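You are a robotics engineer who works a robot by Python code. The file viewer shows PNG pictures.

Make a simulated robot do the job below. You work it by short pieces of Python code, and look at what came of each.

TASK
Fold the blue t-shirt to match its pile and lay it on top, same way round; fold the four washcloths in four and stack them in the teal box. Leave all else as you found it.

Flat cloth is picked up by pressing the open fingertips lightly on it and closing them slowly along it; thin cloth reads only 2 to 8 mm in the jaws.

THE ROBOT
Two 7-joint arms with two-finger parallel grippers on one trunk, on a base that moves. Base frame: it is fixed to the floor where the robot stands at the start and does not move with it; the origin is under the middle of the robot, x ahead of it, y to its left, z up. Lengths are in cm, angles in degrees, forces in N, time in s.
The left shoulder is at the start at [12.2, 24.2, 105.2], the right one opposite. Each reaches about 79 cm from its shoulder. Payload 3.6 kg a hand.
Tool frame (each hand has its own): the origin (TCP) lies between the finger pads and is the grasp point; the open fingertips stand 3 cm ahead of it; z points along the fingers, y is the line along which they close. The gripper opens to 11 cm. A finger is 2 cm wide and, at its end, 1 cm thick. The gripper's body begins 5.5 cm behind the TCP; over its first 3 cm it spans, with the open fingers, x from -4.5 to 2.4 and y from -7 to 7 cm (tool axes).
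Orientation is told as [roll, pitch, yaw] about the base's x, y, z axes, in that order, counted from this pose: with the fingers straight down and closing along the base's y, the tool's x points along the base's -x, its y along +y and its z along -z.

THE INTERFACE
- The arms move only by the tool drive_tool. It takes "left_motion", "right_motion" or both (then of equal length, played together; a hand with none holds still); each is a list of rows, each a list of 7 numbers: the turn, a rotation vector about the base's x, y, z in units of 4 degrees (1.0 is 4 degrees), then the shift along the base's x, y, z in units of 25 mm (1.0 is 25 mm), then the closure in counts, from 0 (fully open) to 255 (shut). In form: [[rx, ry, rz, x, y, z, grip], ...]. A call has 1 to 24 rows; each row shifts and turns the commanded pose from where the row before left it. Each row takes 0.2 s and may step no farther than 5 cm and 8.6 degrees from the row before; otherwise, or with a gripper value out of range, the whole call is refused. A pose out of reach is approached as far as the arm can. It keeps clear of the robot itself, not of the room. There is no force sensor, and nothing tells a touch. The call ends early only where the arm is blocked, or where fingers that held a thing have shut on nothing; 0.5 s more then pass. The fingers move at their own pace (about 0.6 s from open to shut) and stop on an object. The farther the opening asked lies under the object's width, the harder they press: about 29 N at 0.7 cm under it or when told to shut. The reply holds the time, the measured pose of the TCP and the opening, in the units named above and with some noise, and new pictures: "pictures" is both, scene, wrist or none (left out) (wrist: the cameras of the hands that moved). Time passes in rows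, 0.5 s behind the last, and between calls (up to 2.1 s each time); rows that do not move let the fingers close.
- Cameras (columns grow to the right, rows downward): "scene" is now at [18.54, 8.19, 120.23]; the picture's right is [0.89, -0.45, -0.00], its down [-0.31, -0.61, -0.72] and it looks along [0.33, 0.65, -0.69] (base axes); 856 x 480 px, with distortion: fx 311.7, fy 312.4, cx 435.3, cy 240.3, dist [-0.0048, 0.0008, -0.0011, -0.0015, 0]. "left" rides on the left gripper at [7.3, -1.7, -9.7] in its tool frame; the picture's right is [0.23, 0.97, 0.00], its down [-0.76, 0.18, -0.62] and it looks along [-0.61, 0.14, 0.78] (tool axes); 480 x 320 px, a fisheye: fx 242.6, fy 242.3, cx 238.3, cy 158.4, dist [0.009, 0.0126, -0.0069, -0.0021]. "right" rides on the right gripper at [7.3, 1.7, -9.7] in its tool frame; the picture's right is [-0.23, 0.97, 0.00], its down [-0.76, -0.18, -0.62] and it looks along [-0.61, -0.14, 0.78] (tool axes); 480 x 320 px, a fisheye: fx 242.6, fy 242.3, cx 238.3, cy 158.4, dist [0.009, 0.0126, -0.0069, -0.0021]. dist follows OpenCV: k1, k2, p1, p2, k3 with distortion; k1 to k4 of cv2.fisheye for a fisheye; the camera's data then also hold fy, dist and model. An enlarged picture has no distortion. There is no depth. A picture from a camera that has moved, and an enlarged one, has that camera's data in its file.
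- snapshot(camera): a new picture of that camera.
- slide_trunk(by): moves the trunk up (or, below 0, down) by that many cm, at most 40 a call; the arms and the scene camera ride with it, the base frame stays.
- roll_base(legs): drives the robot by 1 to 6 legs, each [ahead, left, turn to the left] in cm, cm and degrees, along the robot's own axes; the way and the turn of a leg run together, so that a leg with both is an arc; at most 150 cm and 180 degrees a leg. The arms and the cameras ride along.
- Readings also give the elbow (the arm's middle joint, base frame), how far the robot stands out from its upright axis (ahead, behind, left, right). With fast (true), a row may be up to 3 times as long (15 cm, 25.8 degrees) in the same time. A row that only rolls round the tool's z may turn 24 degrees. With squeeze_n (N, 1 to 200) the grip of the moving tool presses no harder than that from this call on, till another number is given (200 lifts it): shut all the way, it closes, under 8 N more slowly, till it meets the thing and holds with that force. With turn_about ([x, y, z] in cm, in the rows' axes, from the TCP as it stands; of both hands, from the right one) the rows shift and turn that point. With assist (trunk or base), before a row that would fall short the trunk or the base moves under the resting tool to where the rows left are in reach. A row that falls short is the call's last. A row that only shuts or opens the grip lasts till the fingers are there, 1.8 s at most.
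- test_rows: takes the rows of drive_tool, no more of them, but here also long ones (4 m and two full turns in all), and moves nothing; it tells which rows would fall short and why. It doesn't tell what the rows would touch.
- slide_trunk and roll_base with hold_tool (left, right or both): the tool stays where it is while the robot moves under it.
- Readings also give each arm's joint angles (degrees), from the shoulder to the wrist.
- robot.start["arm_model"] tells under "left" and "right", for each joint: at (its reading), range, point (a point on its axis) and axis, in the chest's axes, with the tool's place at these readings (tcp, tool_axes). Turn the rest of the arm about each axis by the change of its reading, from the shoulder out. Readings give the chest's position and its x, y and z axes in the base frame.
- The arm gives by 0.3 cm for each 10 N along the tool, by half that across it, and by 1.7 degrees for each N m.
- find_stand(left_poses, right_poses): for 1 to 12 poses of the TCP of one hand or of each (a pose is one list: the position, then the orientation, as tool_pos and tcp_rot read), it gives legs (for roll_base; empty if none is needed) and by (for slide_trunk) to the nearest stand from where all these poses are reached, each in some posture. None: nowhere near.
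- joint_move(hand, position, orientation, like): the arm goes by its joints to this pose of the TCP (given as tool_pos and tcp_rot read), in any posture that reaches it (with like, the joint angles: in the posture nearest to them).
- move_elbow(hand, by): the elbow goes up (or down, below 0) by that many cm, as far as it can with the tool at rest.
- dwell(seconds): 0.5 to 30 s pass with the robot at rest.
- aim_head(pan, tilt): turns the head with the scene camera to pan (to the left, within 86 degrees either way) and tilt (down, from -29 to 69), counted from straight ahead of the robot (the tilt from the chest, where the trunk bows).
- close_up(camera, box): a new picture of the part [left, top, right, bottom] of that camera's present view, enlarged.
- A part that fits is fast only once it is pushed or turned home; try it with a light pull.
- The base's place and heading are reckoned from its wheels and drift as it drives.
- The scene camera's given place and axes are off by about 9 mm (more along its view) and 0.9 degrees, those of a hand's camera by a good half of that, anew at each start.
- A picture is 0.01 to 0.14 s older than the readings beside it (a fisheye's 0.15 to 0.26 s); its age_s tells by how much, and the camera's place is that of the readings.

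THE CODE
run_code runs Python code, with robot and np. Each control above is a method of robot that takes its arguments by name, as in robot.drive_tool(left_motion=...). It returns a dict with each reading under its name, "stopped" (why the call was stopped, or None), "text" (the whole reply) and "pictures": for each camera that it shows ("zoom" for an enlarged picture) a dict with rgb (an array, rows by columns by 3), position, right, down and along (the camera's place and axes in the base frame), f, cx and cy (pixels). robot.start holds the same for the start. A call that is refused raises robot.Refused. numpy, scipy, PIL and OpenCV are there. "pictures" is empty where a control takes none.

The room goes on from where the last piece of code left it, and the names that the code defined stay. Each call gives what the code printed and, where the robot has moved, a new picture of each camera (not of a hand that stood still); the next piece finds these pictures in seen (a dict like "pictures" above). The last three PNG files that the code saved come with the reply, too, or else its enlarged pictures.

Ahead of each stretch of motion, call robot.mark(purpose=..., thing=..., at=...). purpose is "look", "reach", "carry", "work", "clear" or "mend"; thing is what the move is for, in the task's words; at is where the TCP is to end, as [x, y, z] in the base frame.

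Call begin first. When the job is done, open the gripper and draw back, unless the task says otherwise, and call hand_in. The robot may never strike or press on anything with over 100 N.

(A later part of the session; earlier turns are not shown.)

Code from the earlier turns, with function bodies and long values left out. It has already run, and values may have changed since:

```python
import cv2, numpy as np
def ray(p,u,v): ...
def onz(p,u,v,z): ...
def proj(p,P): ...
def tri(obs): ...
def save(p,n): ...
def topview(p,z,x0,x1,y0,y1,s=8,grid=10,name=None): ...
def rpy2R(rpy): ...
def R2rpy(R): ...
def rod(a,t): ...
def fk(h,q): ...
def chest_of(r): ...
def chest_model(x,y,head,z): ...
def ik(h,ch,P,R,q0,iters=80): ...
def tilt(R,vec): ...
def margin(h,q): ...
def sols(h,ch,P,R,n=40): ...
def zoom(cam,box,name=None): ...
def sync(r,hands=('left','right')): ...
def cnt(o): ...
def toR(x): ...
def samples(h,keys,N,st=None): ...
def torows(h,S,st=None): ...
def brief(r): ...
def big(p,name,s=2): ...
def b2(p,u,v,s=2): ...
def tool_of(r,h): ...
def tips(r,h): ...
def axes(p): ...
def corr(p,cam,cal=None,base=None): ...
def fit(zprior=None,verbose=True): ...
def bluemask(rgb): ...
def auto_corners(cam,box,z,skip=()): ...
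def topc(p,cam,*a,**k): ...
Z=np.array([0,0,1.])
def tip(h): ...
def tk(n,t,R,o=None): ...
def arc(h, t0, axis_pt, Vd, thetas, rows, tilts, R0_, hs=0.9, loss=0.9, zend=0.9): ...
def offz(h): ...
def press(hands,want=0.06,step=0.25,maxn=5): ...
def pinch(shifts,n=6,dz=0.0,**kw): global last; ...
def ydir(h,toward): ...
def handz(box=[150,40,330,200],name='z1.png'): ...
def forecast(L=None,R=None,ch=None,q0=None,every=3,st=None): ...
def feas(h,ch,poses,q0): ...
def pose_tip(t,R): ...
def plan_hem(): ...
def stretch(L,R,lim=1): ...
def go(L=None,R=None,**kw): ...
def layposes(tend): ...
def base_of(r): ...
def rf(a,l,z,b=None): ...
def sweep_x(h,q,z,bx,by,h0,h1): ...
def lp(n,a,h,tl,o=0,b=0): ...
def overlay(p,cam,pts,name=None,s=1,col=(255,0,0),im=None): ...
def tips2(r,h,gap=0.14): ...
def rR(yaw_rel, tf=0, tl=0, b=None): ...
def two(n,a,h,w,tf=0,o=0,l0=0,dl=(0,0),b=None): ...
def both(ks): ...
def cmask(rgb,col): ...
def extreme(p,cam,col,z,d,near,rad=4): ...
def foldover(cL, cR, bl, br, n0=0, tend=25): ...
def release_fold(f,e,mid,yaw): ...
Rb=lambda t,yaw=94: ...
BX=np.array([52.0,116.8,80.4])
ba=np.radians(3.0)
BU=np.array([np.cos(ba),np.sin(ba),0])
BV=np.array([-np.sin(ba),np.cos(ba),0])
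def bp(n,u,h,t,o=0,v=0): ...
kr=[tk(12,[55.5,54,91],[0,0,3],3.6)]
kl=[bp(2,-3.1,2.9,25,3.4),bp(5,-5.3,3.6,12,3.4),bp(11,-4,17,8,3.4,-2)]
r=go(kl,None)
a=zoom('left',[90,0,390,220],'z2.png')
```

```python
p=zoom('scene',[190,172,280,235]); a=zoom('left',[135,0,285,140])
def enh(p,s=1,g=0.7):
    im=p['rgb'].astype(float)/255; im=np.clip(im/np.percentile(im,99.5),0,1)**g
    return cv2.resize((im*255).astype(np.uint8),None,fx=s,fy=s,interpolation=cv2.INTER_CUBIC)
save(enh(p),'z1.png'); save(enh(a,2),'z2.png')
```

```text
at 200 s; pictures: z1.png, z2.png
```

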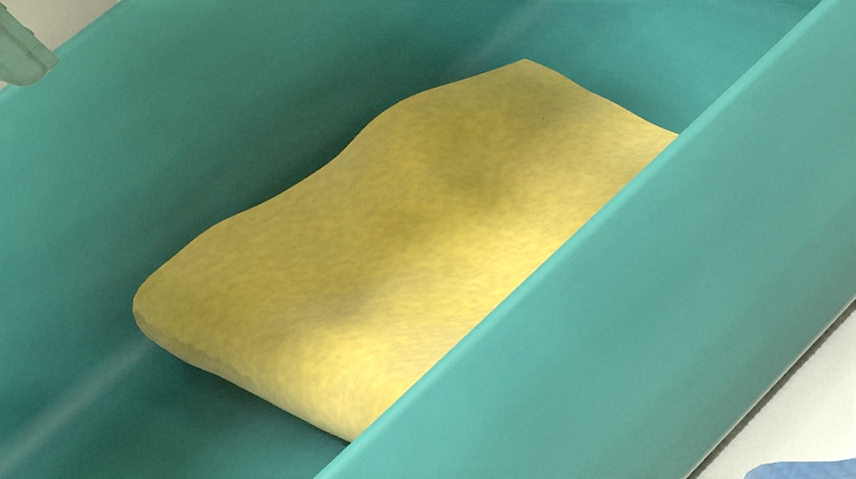

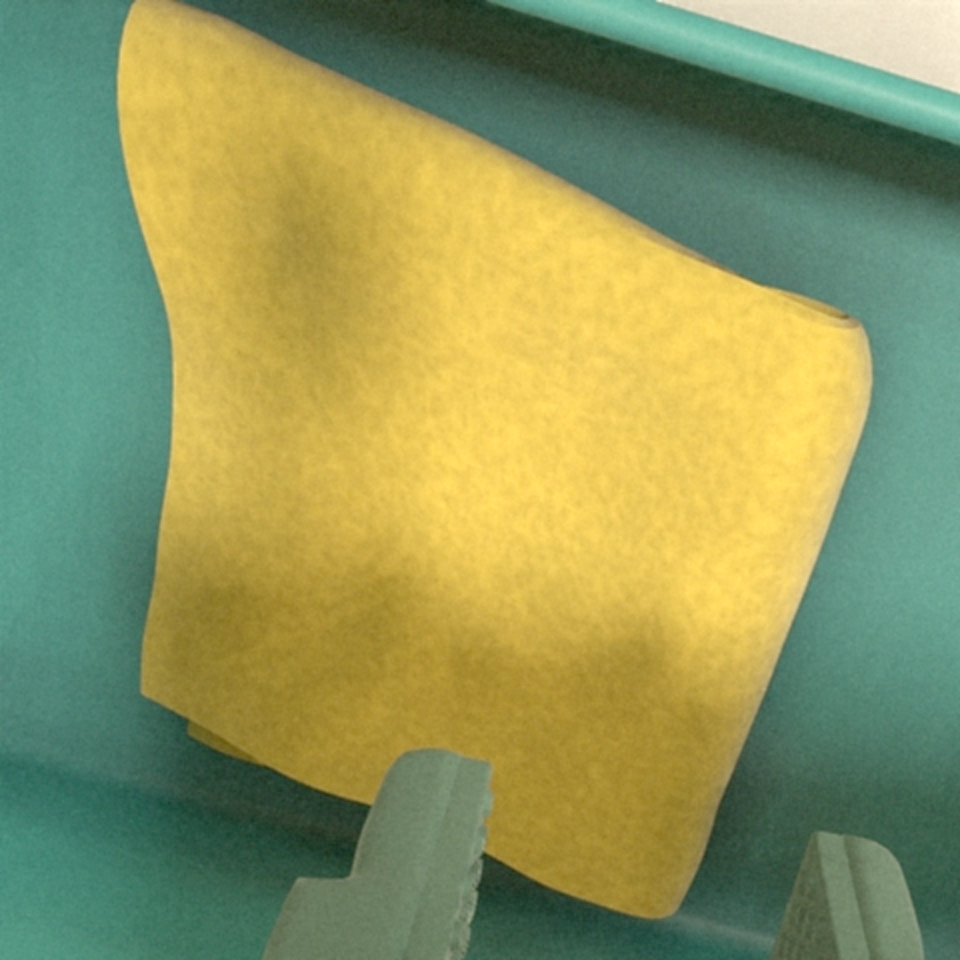

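```python
pc=corr(p,'scene'); ac=corr(a,'left')
print('corner',tri([(pc,525,60),b2(ac,142,692)]))
edge=np.array([(142,692),(260,762),(372,804),(485,853),(560,893),(660,917)],float)
for u,v in [(470,77),(400,101),(350,143),(300,180),(215,225),(160,275)]:
    best=None
    for z in np.arange(80,87,0.05):
        X=onz(pc,u,v,z); uv=proj(ac,X)[0]*2+0.5; d=abs(uv[1]-np.interp(uv[0],edge[:,0],edge[:,1]))
        if best is None or d<best[0]: best=(d,X)
    print((u,v),best[1],round(best[0],1))
```

```text
corner (array([ 61.19, 123.  ,  81.38]), [0.39, 0.39])
(470, 77) [ 59.14 123.44  81.75] 0.3
(400, 101) [ 56.66 123.03  82.95] 0.3
(350, 143) [ 54.78 123.35  82.65] 0.7
(300, 180) [ 53.   123.58  82.55] 0.7
(215, 225) [ 50.34 123.83  82.95] 0.7
(160, 275) [ 48.26 123.81  82.8 ] 0.4
at 200 s; pictures: none, as the robot has not moved
```

```python
from scipy.ndimage import gaussian_filter
def heightmap(pa_,pb_,x0,x1,y0,y1,zs_,s=10,win=0.6,offs=None):
    def hp(im):
        g=im.astype(np.float32).mean(-1)+3; g=np.log(g); return gaussian_filter(g,0.06*s)-gaussian_filter(g,0.35*s)
    def ncc(a,b):
        G=lambda x:cv2.GaussianBlur(x,(0,0),win*s); a=np.clip(a,-.05,.05); b=np.clip(b,-.05,.05); return G(a*b)/np.sqrt(G(a*a)*G(b*b)+1e-12)
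    c=np.array([(x0+x1)/2,(y0+y1)/2,np.mean(zs_)]); da=(c-pa_['position']); db=(c-pb_['position']); ep=da[:2]/da[2]-db[:2]/db[2]; n=np.array([-ep[1],ep[0]])/np.linalg.norm(ep)
    A=[hp(topview(pa_,z,x0,x1,y0,y1,s,0)) for z in zs_]; Bq=[hp(topview(pb_,z,x0,x1,y0,y1,s,0)) for z in zs_]
    best=None
    for o in (offs if offs is not None else np.arange(-1.2,1.21,0.08)):
        M=np.float32([[1,0,o*n[0]*s],[0,1,-o*n[1]*s]])
        Cc=np.array([ncc(a,cv2.warpAffine(b,M,b.shape[::-1])) for a,b in zip(A,Bq)]); sc_=np.mean(np.clip(Cc.max(0),0.3,1))
        if best is None or sc_>best[0]: best=(sc_,o,Cc)
    Cc=best[2]; print('offset',round(best[1],2),'score',round(float(best[0]),3)); return np.array(zs_)[Cc.argmax(0)],Cc.max(0)
def showh(Hh,Q_,z0,z1,name,thr=0.45,k=3):
    im=cv2.applyColorMap(np.uint8(np.clip((Hh-z0)/(z1-z0),0,1)*255),cv2.COLORMAP_JET)[...,::-1].copy(); im[Q_<thr]=0
    save(cv2.resize(im,None,fx=k,fy=k,interpolation=cv2.INTER_NEAREST),name)
Hh,Q_=heightmap(pc,ac,45,64,108,126,np.arange(80.4,84.5,0.08)); showh(Hh,Q_,80.4,84.4,'t1.png')
print(np.where(Q_>0.4,Hh,0)[15::15,15::15].round(1))
```

```text
offset -0.72 score 0.459
[[ 0.  82.6 82.7 82.7  0.   0.   0.  82.5  0.  81.3 81.4  0. ]
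 [82.7 82.7 82.8 82.7  0.   0.  82.6 82.5 81.7 81.2 80.6  0. ]
 [82.1  0.   0.   0.   0.   0.   0.  81.9 81.8 81.2 80.4 80.5]
 [82.2  0.   0.   0.   0.   0.  82.  81.8 81.7 81.4 80.4  0. ]
 [82.2  0.   0.   0.   0.   0.  81.8 81.8 81.7 80.4 80.4 84.1]
 [82.3 82.4  0.   0.   0.  81.9 81.9 81.8 81.5 81.2 84.5  0. ]
 [82.3 83.6  0.   0.   0.   0.   0.   0.   0.   0.   0.   0. ]
 [80.9  0.   0.   0.   0.   0.   0.   0.   0.   0.   0.   0. ]
 [81.6  0.   0.   0.   0.   0.   0.   0.   0.   0.   0.   0. ]
 [82.   0.   0.   0.   0.   0.   0.   0.   0.  80.5 82.9 82.6]
 [84.2  0.   0.  81.2 81.2 81.2  0.  80.4  0.  80.4 81.8 83. ]]
at 200 s; pictures: t1.png
```

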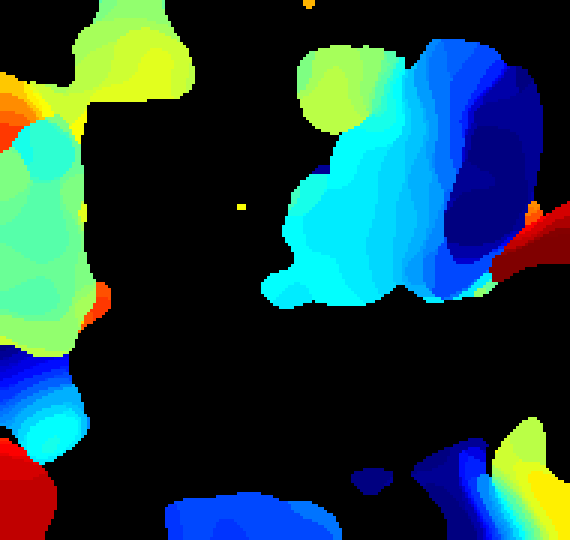

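```python
robot.mark(purpose='mend',thing='yellow washcloth, tucked corner',at=[49,118,84.3])
Rm=Rb(11,89); g=np.array([49.0,118.0,81.35])
r=go([tk(6,g+4*Z,Rm,6.5),tk(9,g,Rm,6.5)]); press(('left',),want=0.05,maxn=3)
zoom('left',[90,0,390,220],'z2.png');
```

```text
t 202.6 stopped None
  left [48.53, 117.86, 84.42] [-11.0, 0.0, 89.2] open 6.53 off [ 0.1  -0.15  0.13] 0.2 q [80, 37, -92, 28, 122, -74, 73] elb [24, 100, 112]
  right [55.51, 53.94, 93.93] [0.2, 0.3, 3.3] open 3.59 off [ 0.01 -0.06 -0.07] 0.5 q [118, 31, -128, 118, 113, -68, 120] elb [59, 29, 128]
at 203 s; pictures: scene, left, z2.png
```

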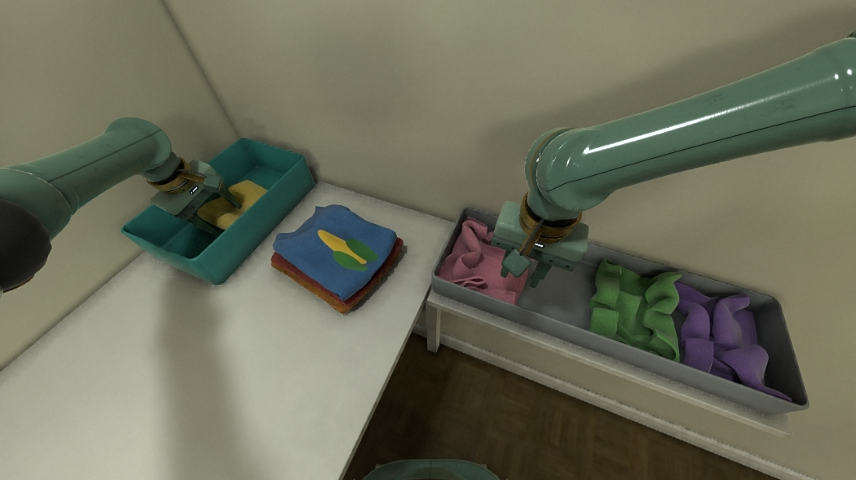

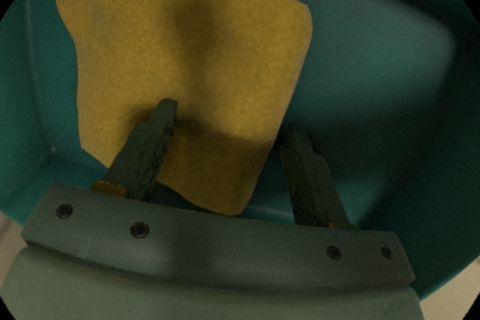

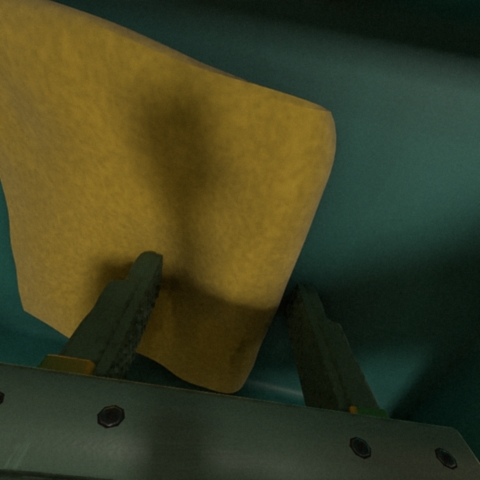

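```python
Pi=g+3.25*np.array([np.cos(np.radians(11)),0,np.sin(np.radians(11))])
ks=[]
for n,(o,t) in enumerate([(5.6,12.5),(4.7,14.5),(3.8,17),(2.9,20),(2.0,22),(1.1,23),(0,24)]):
    oo=max(o,0.9); ks.append(tk(n+1,Pi-oo/2*np.array([np.cos(np.radians(t)),0,np.sin(np.radians(t))]),Rb(t,89),o))
r=go(ks); zoom('left',[90,0,390,220],'z2.png')
if r['left_opening']>0.7:
    r=go([tk(3,tip('left')+[1,0,4],Rb(24,90),0),bp(9,5,19.5,35,0,1.2)])
    save(enh(zoom('scene',[160,85,310,215])),'z1.png'); save(enh(zoom('left',[130,0,400,200]),2),'z3.png')
```

```text
t 204.4 stopped None
  left [50.66, 117.91, 84.62] [-23.6, 0.1, 89.4] open 1.43 off [ 0.1  -0.11  0.09] 0.6 q [78, 42, -92, 36, 125, -59, 66] elb [21, 102, 112]
  right [55.51, 53.96, 93.94] [0.1, 0.3, 3.3] open 3.59 off [ 0.01 -0.04 -0.06] 0.4 q [118, 31, -128, 118, 113, -68, 120] elb [59, 29, 128]
t 206.7 stopped None
  left [55.35, 118.08, 102.25] [-34.8, 0.2, 92.9] open 1.39 off [ 0.14 -0.09 -0.11] 0.3 q [96, 49, -92, 52, 122, -64, 83] elb [19, 104, 119]
  right [55.55, 53.99, 93.92] [0.1, 0.3, 3.3] open 3.59 off [ 0.05 -0.01 -0.08] 0.4 q [118, 31, -128, 118, 113, -68, 120] elb [59, 29, 128]
at 207 s; pictures: scene, left, z2.png, z1.png, z3.png
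```

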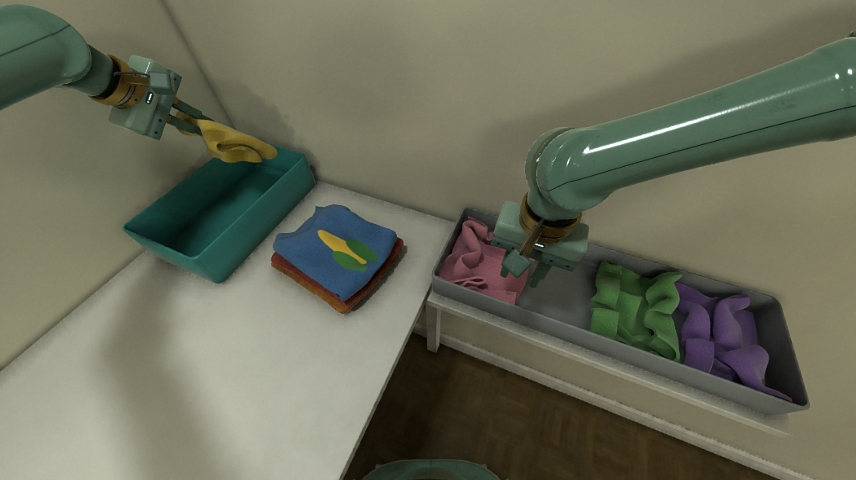

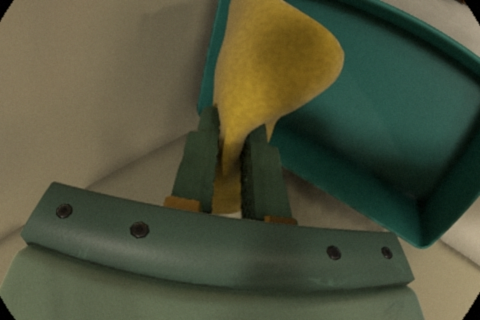

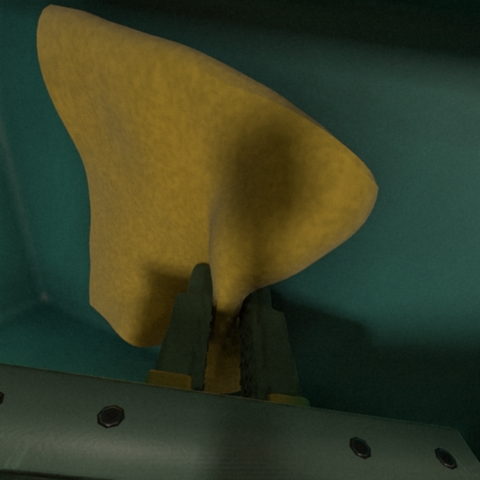

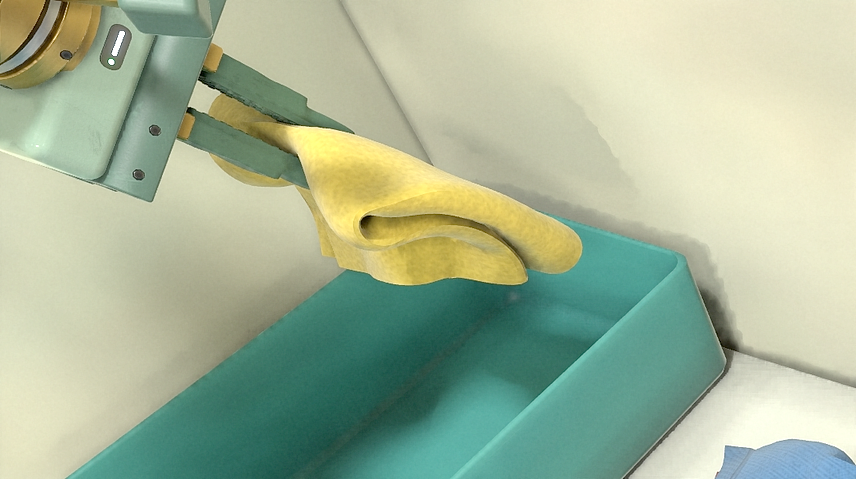

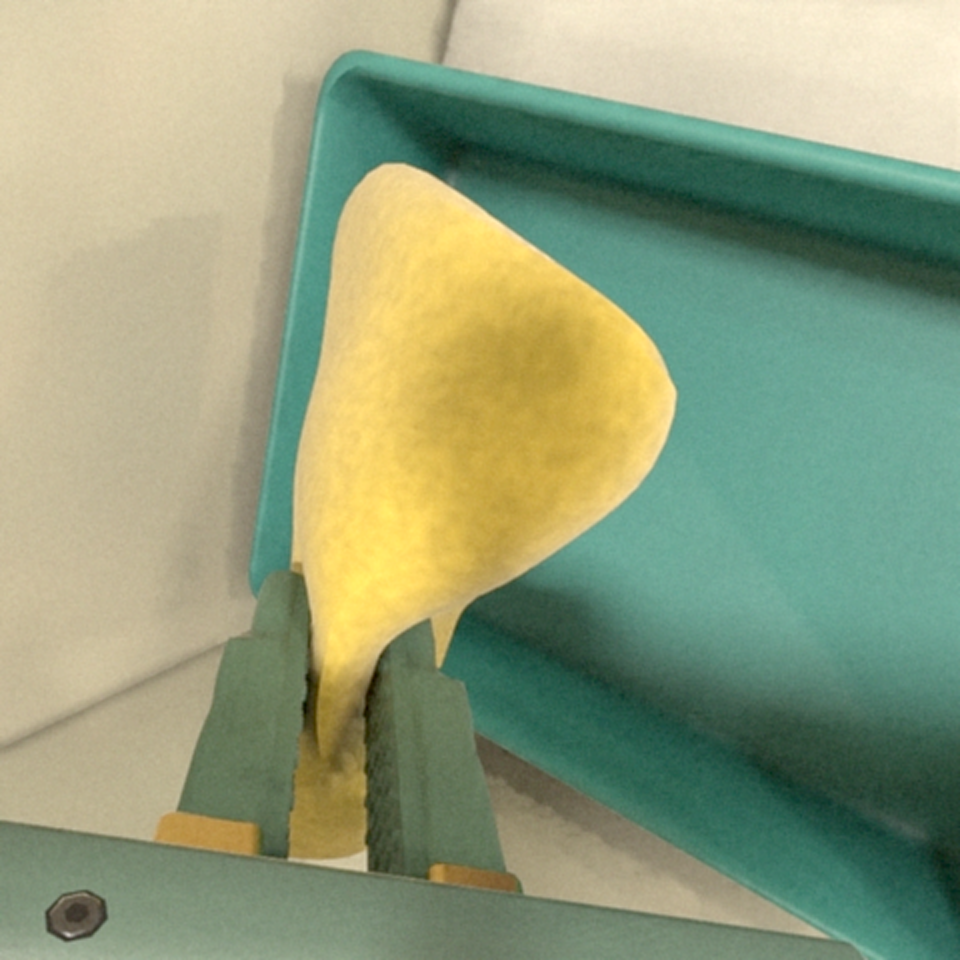

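```python
p=zoom('scene',[160,85,310,215]); a=zoom('left',[130,0,400,200]); pc=corr(p,'scene'); ac=corr(a,'left'); t_=tip('left'); print('tip',t_)
print('top near end',tri([(pc,570,255),b2(ac,392,172)]))
print('fold near end',tri([(pc,358,232),b2(ac,672,400)]))
print('lower far corner',tri([(pc,322,252),b2(ac,445,668)]))
for u,v in [(322,252),(400,284),(525,282)]:
    o,d=ray(pc,u,v); print([ (o+d*(y-o[1])/d[1]) for y in (112,117,122)])
```

```text
tip [ 56.93 118.26  99.9 ]
top near end (array([ 62.62, 110.22,  92.45]), [0.51, 0.51])
fold near end (array([ 53.08, 111.84,  99.21]), [0.17, 0.17])
lower far corner (array([ 56.11, 122.16,  92.91]), [0.33, 0.33])
[array([ 51.33, 112.  ,  99.28]), array([ 53.51, 117.  ,  96.18]), array([ 55.68, 122.  ,  93.07])]
[array([ 53.67, 112.  ,  95.67]), array([ 56.06, 117.  ,  92.24]), array([ 58.45, 122.  ,  88.81])]
[array([ 59.91, 112.  ,  91.29]), array([ 62.85, 117.  ,  87.48]), array([ 65.8 , 122.  ,  83.66])]
at 209 s; pictures: 296_zoom.png, 297_zoom.png
```

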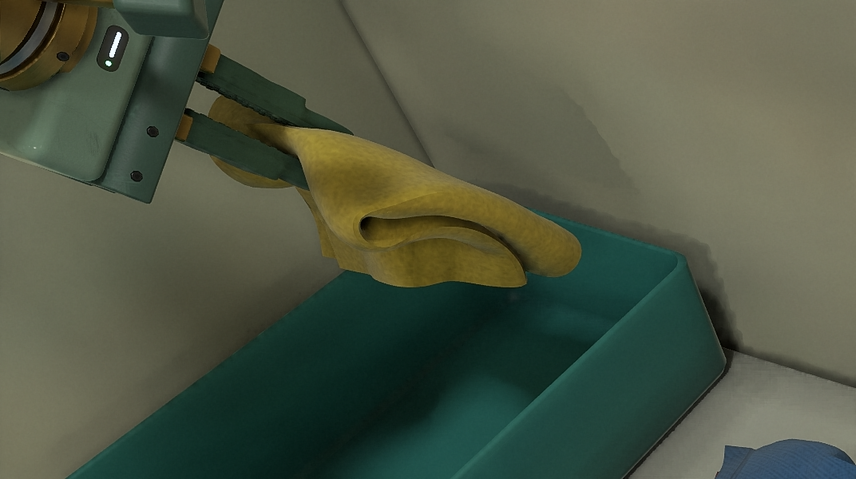

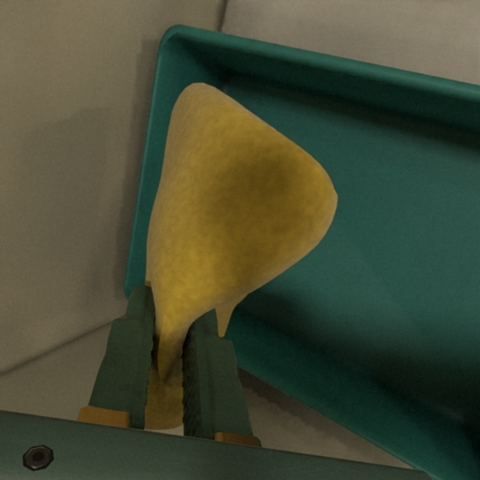

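```python
kl=[bp(5,7.8,9.0,37,0,1.0),bp(7,6.3,6.6,37,0,1.0),bp(10,3.0,5.5,36,0,1.0),bp(12,0.8,3.9,35,0,1.0),bp(14,-0.7,2.7,35,0,1.0)]
q=forecast(kl,None,every=5); r=go(kl,None,test=True)
if 'every row is in reach' in r['text']:
    r=go(kl,None); save(enh(zoom('scene',[170,150,300,250])),'z1.png'); save(enh(zoom('left',[60,0,420,220])),'z2.png')
```

```text
left 5 [ 83  37 -86  32 126 -53  65] err 0.0 elbow [ 24. 101. 114.]
left 10 [ 79  48 -89  48 122 -46  68] err 0.0 elbow [ 19. 103. 113.]
left 14 [ 75  53 -90  55 120 -42  67] err 0.0 elbow [ 15. 104. 112.]
left elbow max x 24.0 min z 112.2
left max step 2.89 max turn 0.6
every row is in reach
t 212.1 stopped None
  left [49.64, 117.54, 85.41] [-35.1, 0.2, 92.9] open 1.39 off [ 0.11 -0.13 -0.15] 0.2 q [75, 53, -90, 55, 120, -42, 67] elb [15, 104, 112]
  right [55.58, 54.02, 93.95] [0.1, 0.3, 3.3] open 3.59 off [ 0.08  0.02 -0.05] 0.4 q [118, 31, -128, 117, 113, -68, 120] elb [59, 29, 128]
at 212 s; pictures: scene, left, z1.png, z2.png
```

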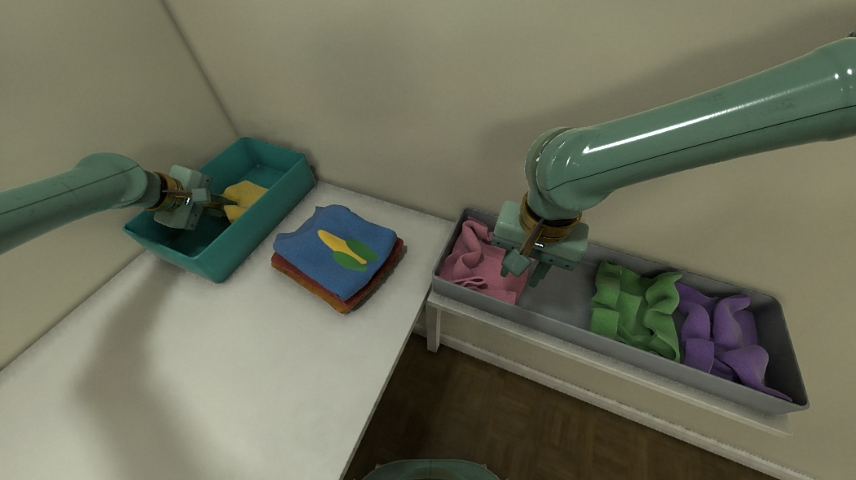

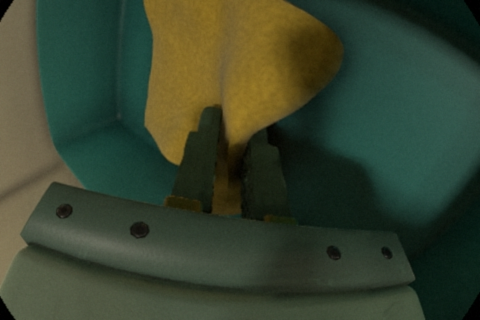

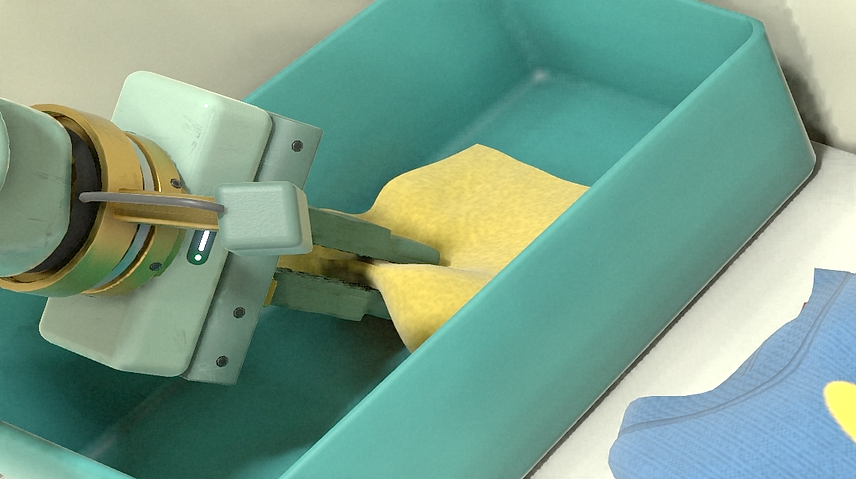

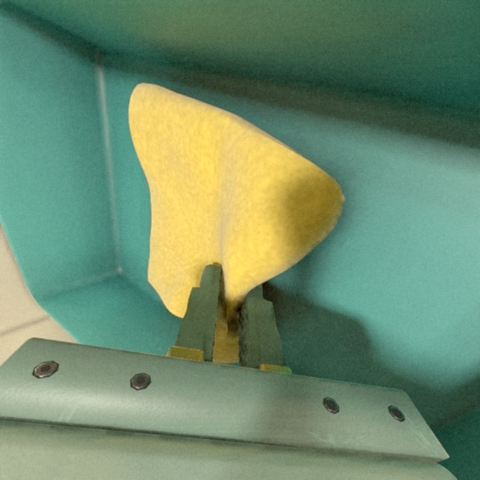

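```python
robot.mark(purpose='clear',thing='yellow washcloth in the teal box',at=[47,113,100])
kl=[bp(2,-1.6,2.9,27,4.0,1.0),bp(5,-3.9,3.2,12,7.0,1.0),bp(11,-3.5,16,10,5.0,-1)]
r=go(kl,None); p=zoom('scene',[190,172,280,235]); a=zoom('left',[125,0,305,150]); save(enh(p),'z1.png'); save(enh(a,2),'z2.png'); topc(a,'left',82,40,68,104,128,s=20,grid=2,name='t1.png');
```

```text
t 214.6 stopped None
  left [48.08, 115.45, 99.26] [-10.1, 0.1, 93.4] open 4.98 off [ 0.04 -0.14 -0.09] 0.4 q [101, 50, -101, 59, 124, -88, 102] elb [18, 104, 121]
  right [55.57, 54.02, 93.95] [0.1, 0.3, 3.3] open 3.59 off [ 0.07  0.02 -0.05] 0.4 q [118, 31, -128, 117, 113, -68, 120] elb [59, 29, 128]
at 215 s; pictures: scene, left, z1.png, z2.png, t1.png
```

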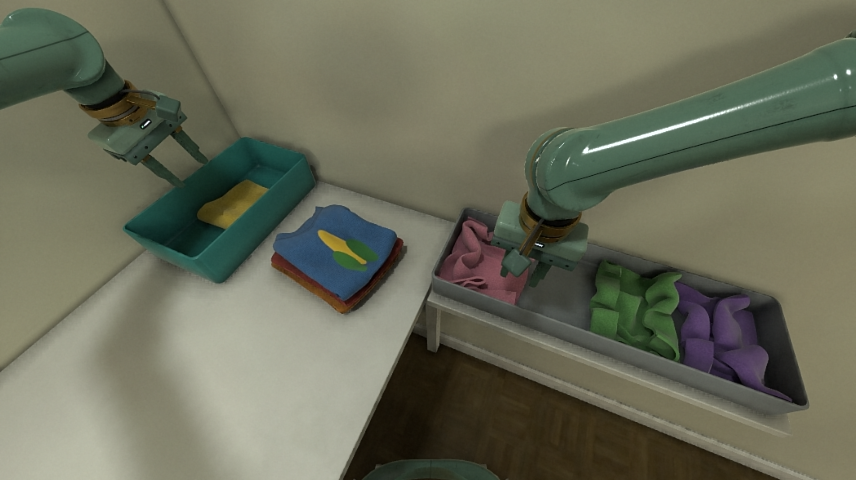

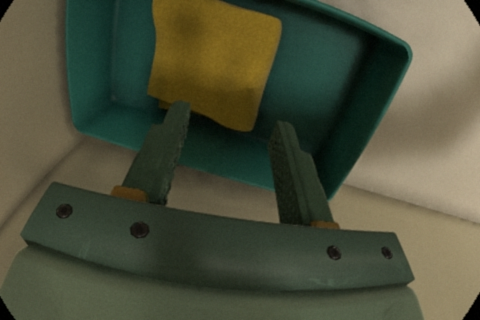

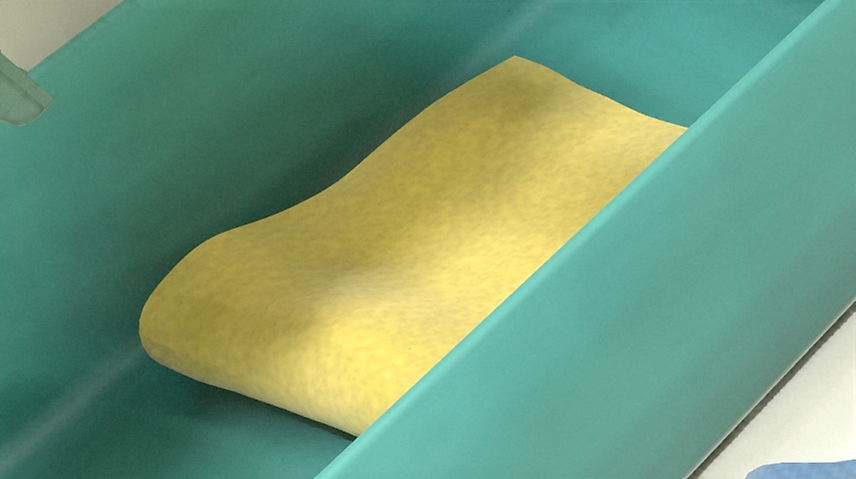

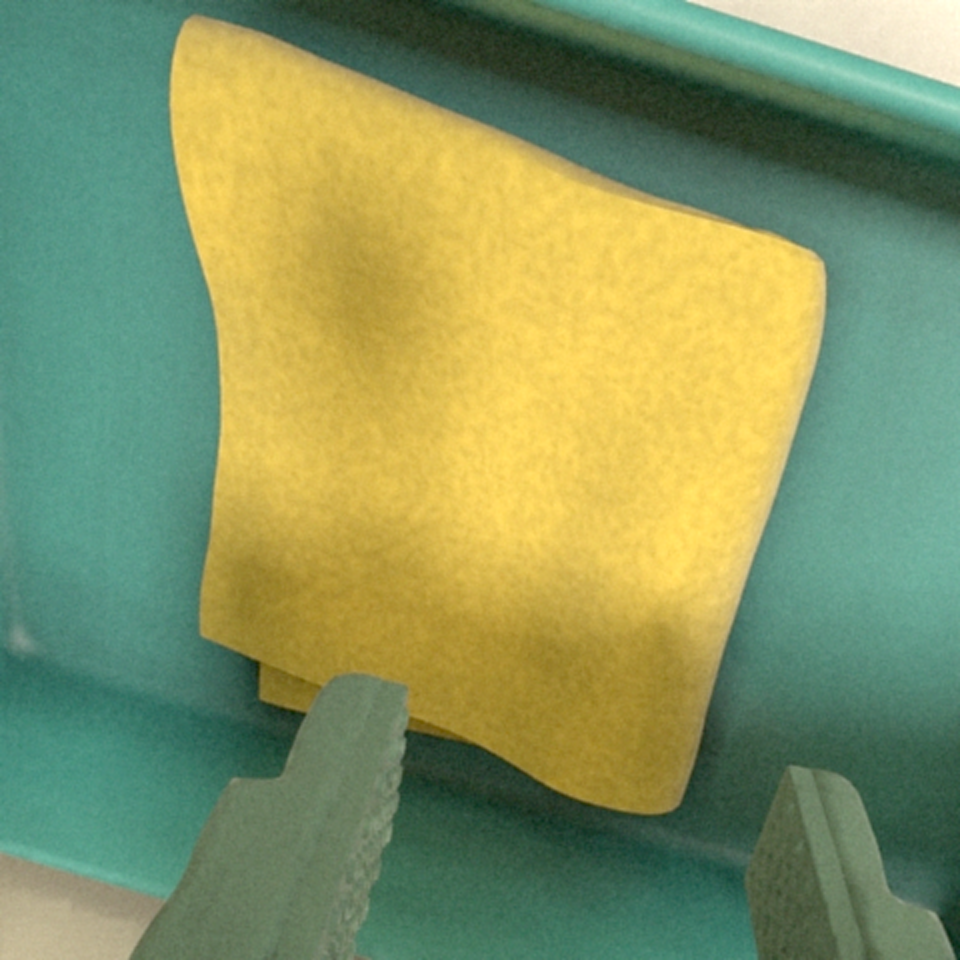

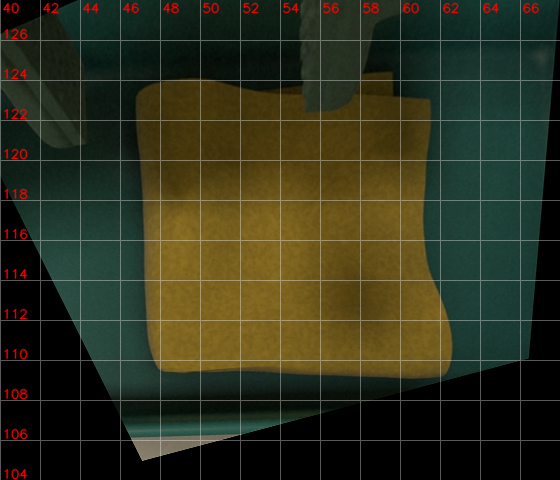

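```python
rp1=zoom('right',[195,20,405,210]); save(enh(rp1,2),'z2.png'); sp1=zoom('scene',[425,200,565,315]); save(enh(sp1),'z1.png')
```

```text
at 215 s; pictures: z2.png, z1.png
```

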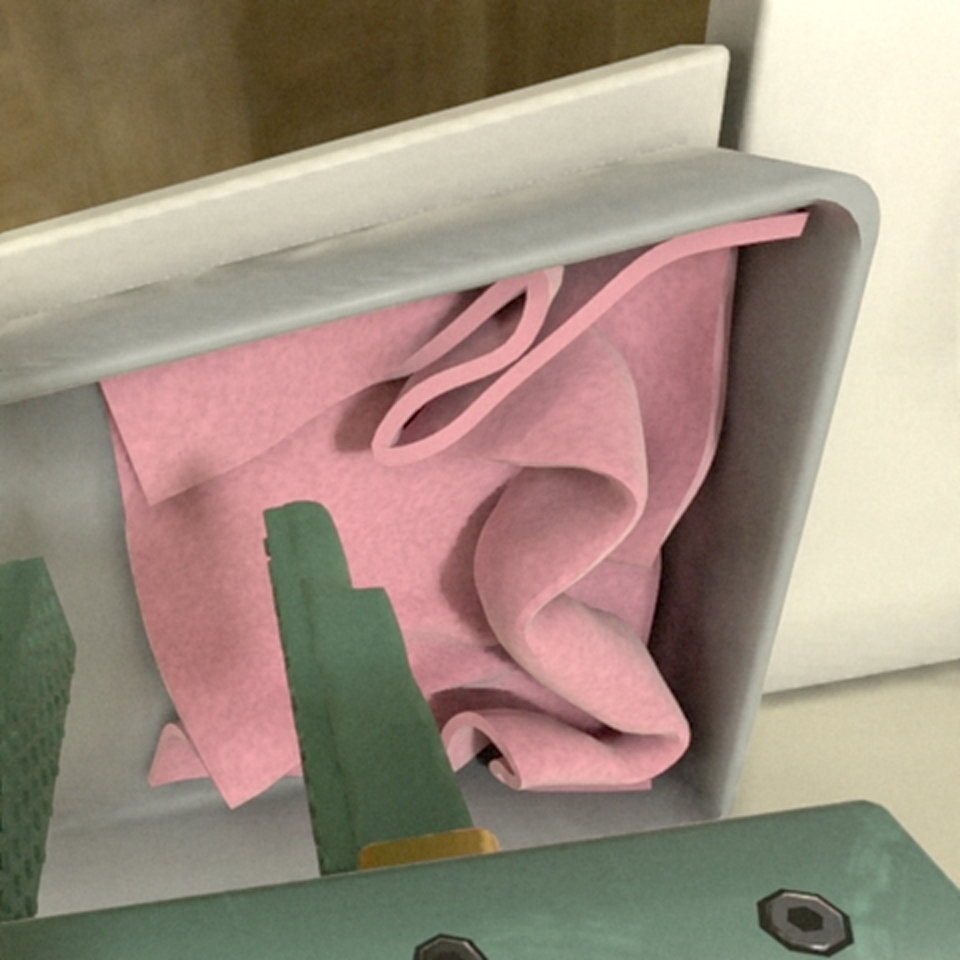

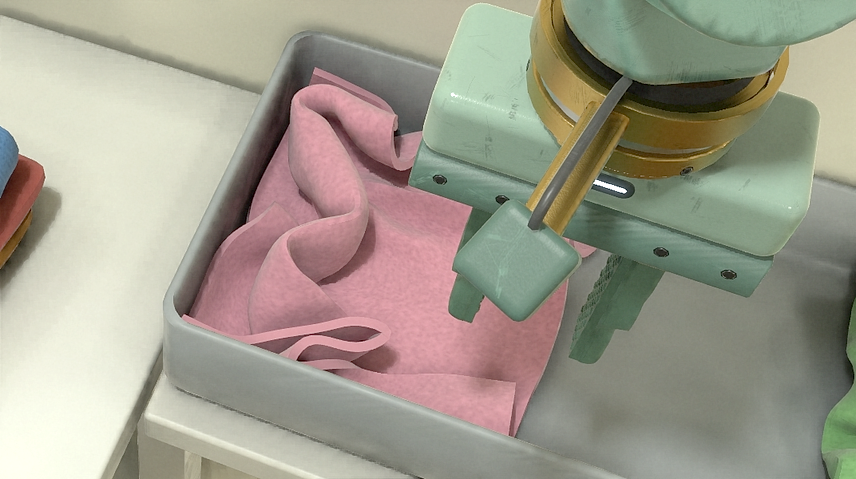

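```python
rc=corr(rp1,'right'); sc=corr(sp1,'scene')
for n,o in dict(flap=[(sc,516,383),b2(rc,152,504)],stand=[(sc,185,316),b2(rc,805,222)],loop=[(sc,390,333),b2(rc,383,457)],far=[(sc,317,68),b2(rc,650,788)],farB=[(sc,598,250),b2(rc,150,783)],binc=[(sc,166,303),b2(rc,868,190)]).items(): print(n,*tri(o))
Hh,Q_=heightmap(sc,rc,52,72,48,70,np.arange(77.5,86,0.1),win=0.5); showh(Hh,Q_,78,86,'t1.png'); print(np.where(Q_>0.4,Hh,0)[10::20,10::10].round(1))
topview(rc,80,52,72,48,70,s=30,grid=2,name='t2.png');
```

```text
flap [56.71 53.58 85.19] [0.31, 0.31]
stand [54.2  68.08 83.49] [0.26, 0.26]
loop [58.92 59.62 80.99] [0.16, 0.16]
far [72.31 68.44 82.28] [0.26, 0.26]
farB [59.64 52.84 91.69] [0.07, 0.07]
binc [53.75 68.79 84.37] [0.48, 0.48]
offset -0.64 score 0.498
[[84.7 84.7 83.6 83.9 83.9 84.  84.1 80.1 80.2 84.1 84.1 84.6 84.9 78.3 78.3 78.4 78.3 80.7 83.6]
 [77.9 83.4  0.  83.   0.  79.2 80.6 80.8 82.   0.  85.4  0.   0.   0.  81.8 81.  79.4 78.1 77.5]
 [78.2 83.5 83.3 82.2 80.6 79.6 78.4 77.5 79.4 85.9 85.3 85.1  0.  82.5 81.1 80.2 79.5 83.   0. ]
 [84.4 83.5 82.6 81.3 81.5 81.3 80.2 78.8 77.7 79.2 78.6 78.2 77.7 77.5  0.   0.   0.   0.   0. ]
 [78.  83.5 78.9 80.4 81.2 81.  80.2 79.6 78.8  0.  79.7 78.7  0.   0.   0.   0.   0.  84.  82.2]
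 [83.8 83.6 83.3  0.  79.6 78.6 77.5 84.8  0.   0.   0.   0.   0.   0.   0.   0.   0.   0.   0. ]
 [84.  83.5 83.4 80.1 85.9 85.9 78.7 78.2 77.5  0.   0.   0.   0.   0.   0.   0.   0.   0.   0. ]
 [83.2 83.6 83.4  0.   0.   0.   0.   0.   0.   0.   0.   0.   0.   0.   0.   0.   0.   0.   0. ]
 [ 0.   0.  78.  85.5 85.9 85.5  0.   0.   0.   0.   0.   0.   0.   0.   0.   0.   0.   0.   0. ]
 [84.8  0.  82.7 82.5  0.   0.   0.   0.   0.   0.   0.   0.  77.8 77.6 85.9 77.9  0.   0.   0. ]
 [83.4 82.4 81.2 85.9 84.8  0.  77.5 85.9 85.8  0.   0.   0.   0.  84.8 84.   0.   0.   0.   0. ]]
at 215 s; pictures: t1.png, t2.png
```

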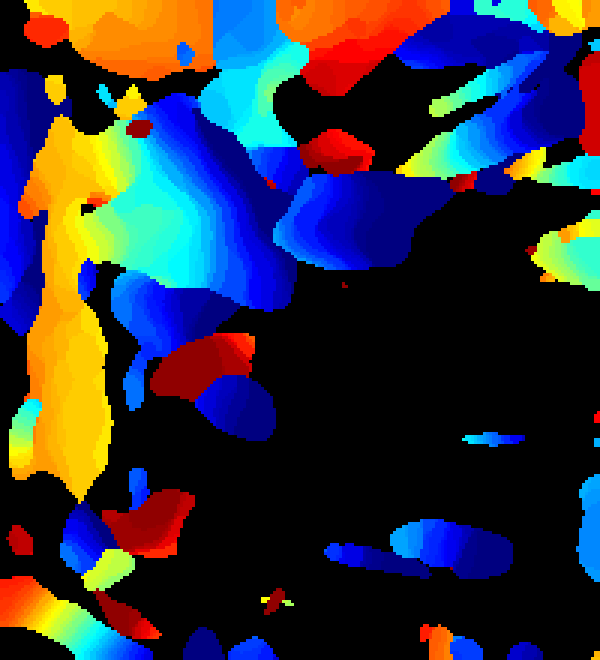

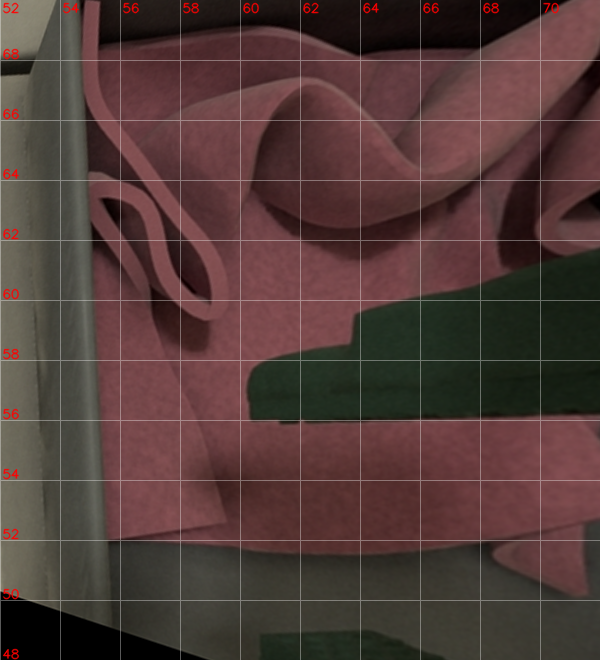

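```python
robot.mark(purpose='reach',thing='pink washcloth, corner',at=[57,53.5,86])
def Rdir(yaw,az,t):
    # tool yaw, then the fingers lean by t toward azimuth az
    a=np.radians(az); return tilt(rpy2R([0,0,yaw]),np.array([np.sin(a),-np.cos(a),0])*t)
Rp=Rdir(193,103,38); print(Rp[:,2],Rp[:,0])
g=np.array([56.7,55.0,83.0])
kr=[tk(11,[56.5,52,90],Rdir(100,103,15),3.6),tk(23,g-6*Rp[:,2],Rp,3.6)]
kl=[tk(8,[42,104,101],Rdir(45,0,5),4),tk(23,rf(38,25,100),rR(-90,0,-45),3.0)]
q=forecast(kl,kr,every=12); r=go(kl,kr,test=True)
```

```text
[-0.14  0.6  -0.79] [ 0.97  0.22 -0.  ]
left 12 [103  75 -93 115 120 -87  55] err 0.0 elbow [  5. 106. 121.]
left 23 [ 90  84 -91 120 146 -71 -49] err 0.0 elbow [  0. 105. 119.]
left elbow max x 18.0 min z 119.4
right 12 [ 105   53 -118  123   98  -61    4] err 0.0 elbow [ 58.  19. 122.]
right 23 [  91   65 -112  118  107  -38 -118] err 0.0 elbow [ 54.  13. 117.]
right elbow max x 59.1 min z 117.3
left max step 1.87 max turn 7.0
right max step 0.31 max turn 8.2
every row is in reach
at 215 s; pictures: scene
```

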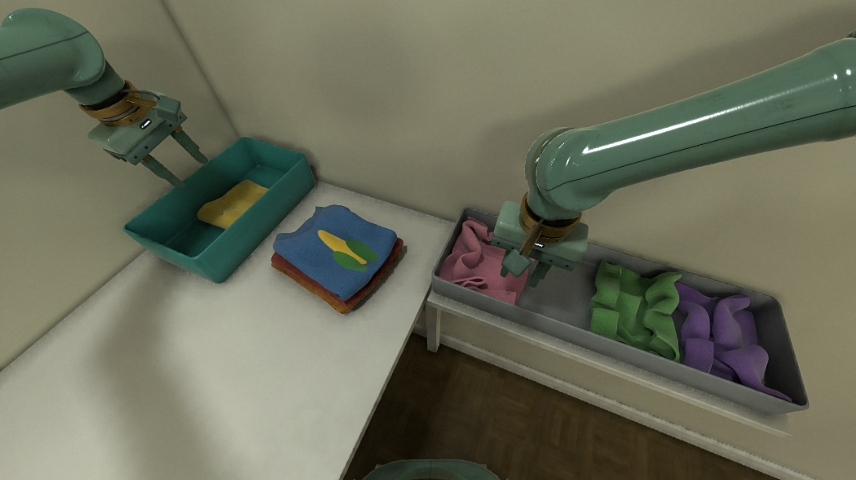

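```python
r=go(kl,kr); rp2=zoom('right',[130,10,350,210]); save(enh(rp2,2),'z2.png'); sp2=zoom('scene',[425,215,565,325]); save(enh(sp2),'z1.png')
```

```text
t 222.3 stopped None
  left [34.57, 90.43, 102.0] [-0.1, -45.0, -63.8] open 3.18 off [ 0.1  -0.08 -0.12] 0.4 q [88, 84, -89, 120, 145, -70, -48] elb [0, 105, 119]
  right [58.0, 49.57, 90.05] [-38.0, 0.4, -167.2] open 3.59 off [ 0.05 -0.03 -0.04] 0.4 q [90, 66, -112, 118, 106, -38, -117] elb [54, 13, 117]
at 222 s; pictures: scene, right, left, z2.png, z1.png
```

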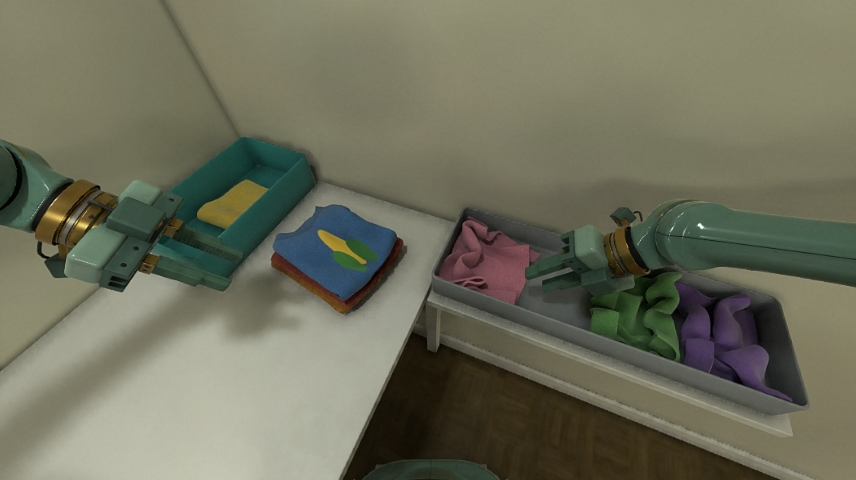

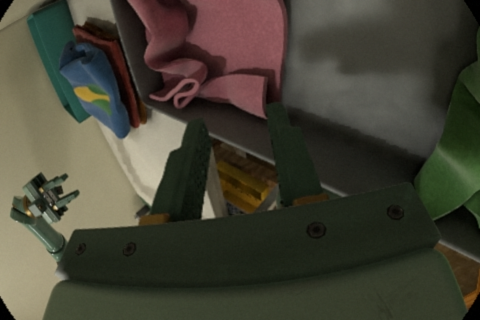

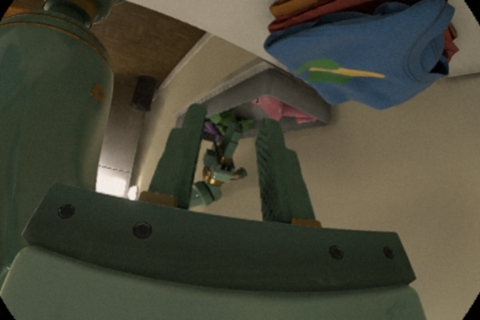

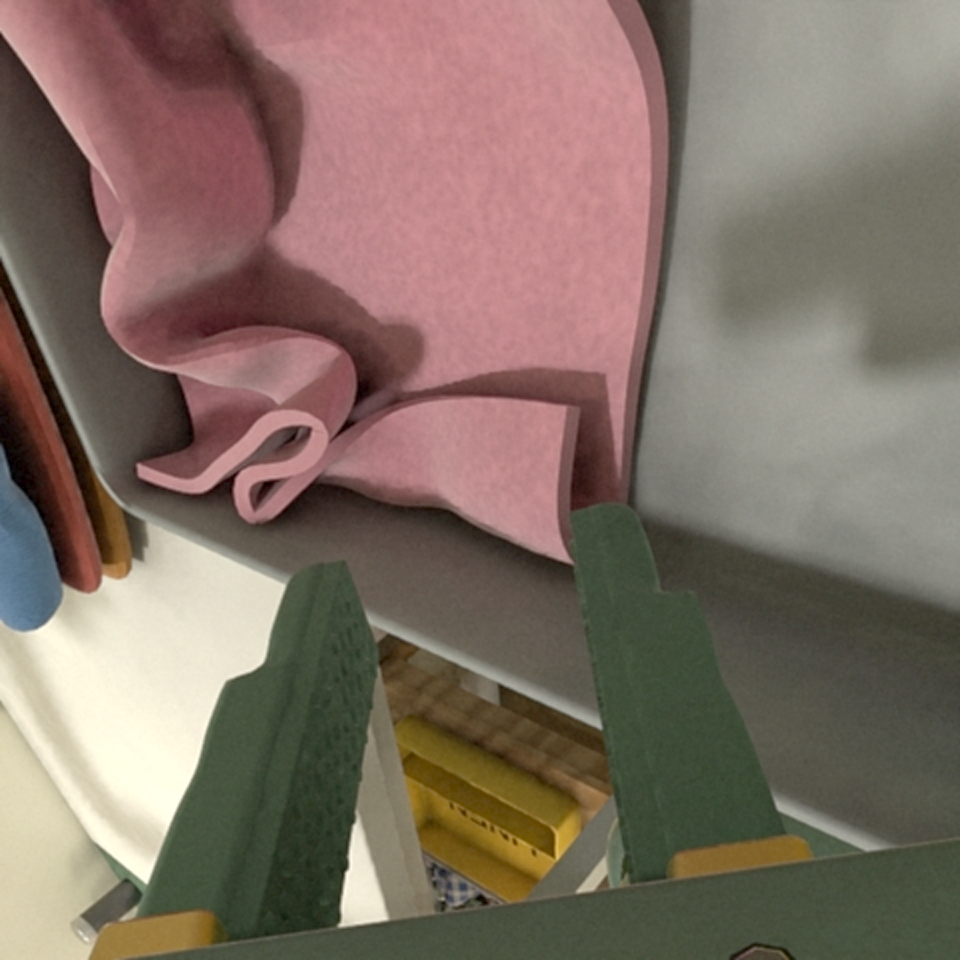

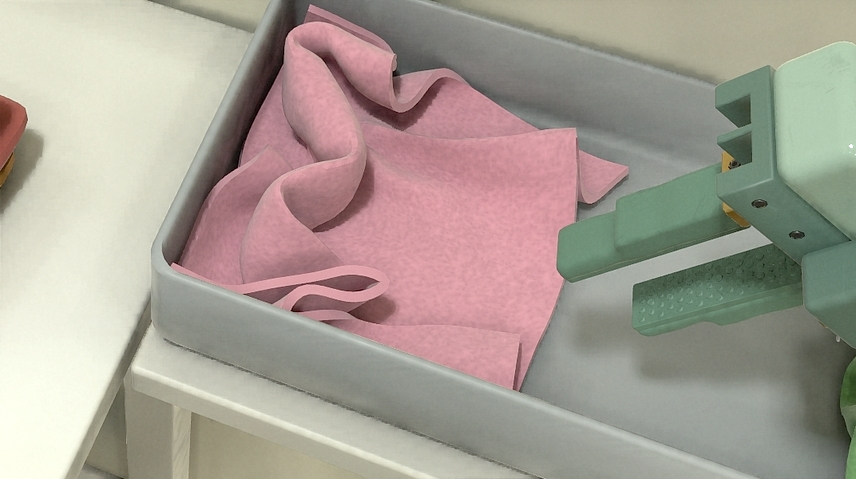

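```python
r2c=corr(rp2,'right'); s2c=corr(sp2,'scene')
c_,e=tri([b2(rc,152,504),b2(r2c,568,407),(s2c,519,334)]); print('corner',c_,e)
print('shadow corner',tri([b2(r2c,606,374),b2(rc,150,510)]))
for z in (79,80,81,82): print(z,'flap edge at wall',onz(*b2(r2c,565,552),z),'body edge',onz(*b2(r2c,630,450),z),onz(*b2(rc,125,520),z))
print('stand',tri([b2(rc,805,222),b2(r2c,138,470),(s2c,172,264)]))
```

```text
corner [58.09 53.23 82.47] [0.28, 0.36, 0.52]
shadow corner (array([58.63, 52.63, 81.8 ]), [0.25, 0.25])
79 flap edge at wall [51.06 55.07 79.  ] body edge [55.07 53.19 79.  ] [60.4 51.6 79. ]
80 flap edge at wall [51.98 54.43 80.  ] body edge [55.76 52.66 80.  ] [59.89 51.76 80.  ]
81 flap edge at wall [52.9 53.8 81. ] body edge [56.45 52.14 81.  ] [59.37 51.93 81.  ]
82 flap edge at wall [53.83 53.16 82.  ] body edge [57.15 51.61 82.  ] [58.86 52.09 82.  ]
stand (array([53.36, 67.35, 84.9 ]), [0.36, 0.5, 0.64])
at 222 s; pictures: none, as the robot has not moved
```

```python
Hh,Q_=heightmap(rc,r2c,54,64,49,60,np.arange(78,85.5,0.08),s=16,win=0.4); showh(Hh,Q_,78.5,84.5,'t1.png',k=4)
print('x from 54.5 step .5; y from 59.5 step -1'); print(np.where(Q_>0.4,Hh,0)[8::16,8::8].round(1))
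A=topview(rc,82,52,64,48,60,s=40,grid=1); B_=topview(r2c,82,52,64,48,60,s=40,grid=1); save(np.hstack([A,B_]),'t2.png')
```

```text
offset -0.32 score 0.575
x from 54.5 step .5; y from 59.5 step -1
[[82.9 82.9 79.5 84.6 84.5 82.9 82.9 82.9 81.4 81.3 82.   0.   0.   0.   0.  84.  83.9 83.8 79.8]
 [85.2 85.2 85.2 82.4 80.4 80.8 81.  81.3 81.4 81.4 82.7 82.9 83.6 83.2  0.   0.  83.9 83.9 84.2]
 [85.4 85.2 78.8 82.1 82.1 80.6 85.4 81.2 81.3 81.2  0.   0.   0.   0.   0.   0.  84.2 84.1  0. ]
 [82.9 82.8 78.6 85.3 85.2 85.1 82.2 82.3 82.3 84.1 85.  85.1  0.   0.   0.   0.   0.   0.   0. ]
 [83.  83.  85.4 85.4 85.4 85.3 82.3 82.2 82.2 83.6 83.7 83.8  0.  85.1  0.   0.   0.  78.  79. ]
 [83.1 83.1 85.  84.   0.  81.6 79.6 79.6 82.2  0.   0.  81.4 81.4 81.4  0.  81.4  0.   0.  81.5]
 [83.2 83.2 83.2 83.3 83.2 82.9 82.6 82.5 82.5  0.   0.  81.5 81.5 81.5 81.5 81.5 81.6 81.7  0. ]
 [ 0.  83.1 83.3 83.4 83.4 79.4 83.4 83.4 83.5 82.  81.9 81.9 81.9 81.9 81.9 81.9 81.9 82.2 82.2]
 [80.6 80.6 85.4  0.  81.7 81.8 81.8 81.8 81.9 81.9 81.9 81.9 81.9 81.9 81.9 81.9 81.9 81.9 81.9]
 [85.4 80.2 80.3 78.1  0.  82.7 83.  81.8 81.9 81.1 83.6 83.4 85.  85.  85.3 85.4 85.4 81.8 81.9]
 [ 0.  80.  80.2 81.3 81.5 82.4 83.  79.8 79.8 79.6  0.   0.   0.  83.2 83.3 83.4 83.6 83.7 83.5]]
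at 222 s; pictures: t1.png, t2.png
```

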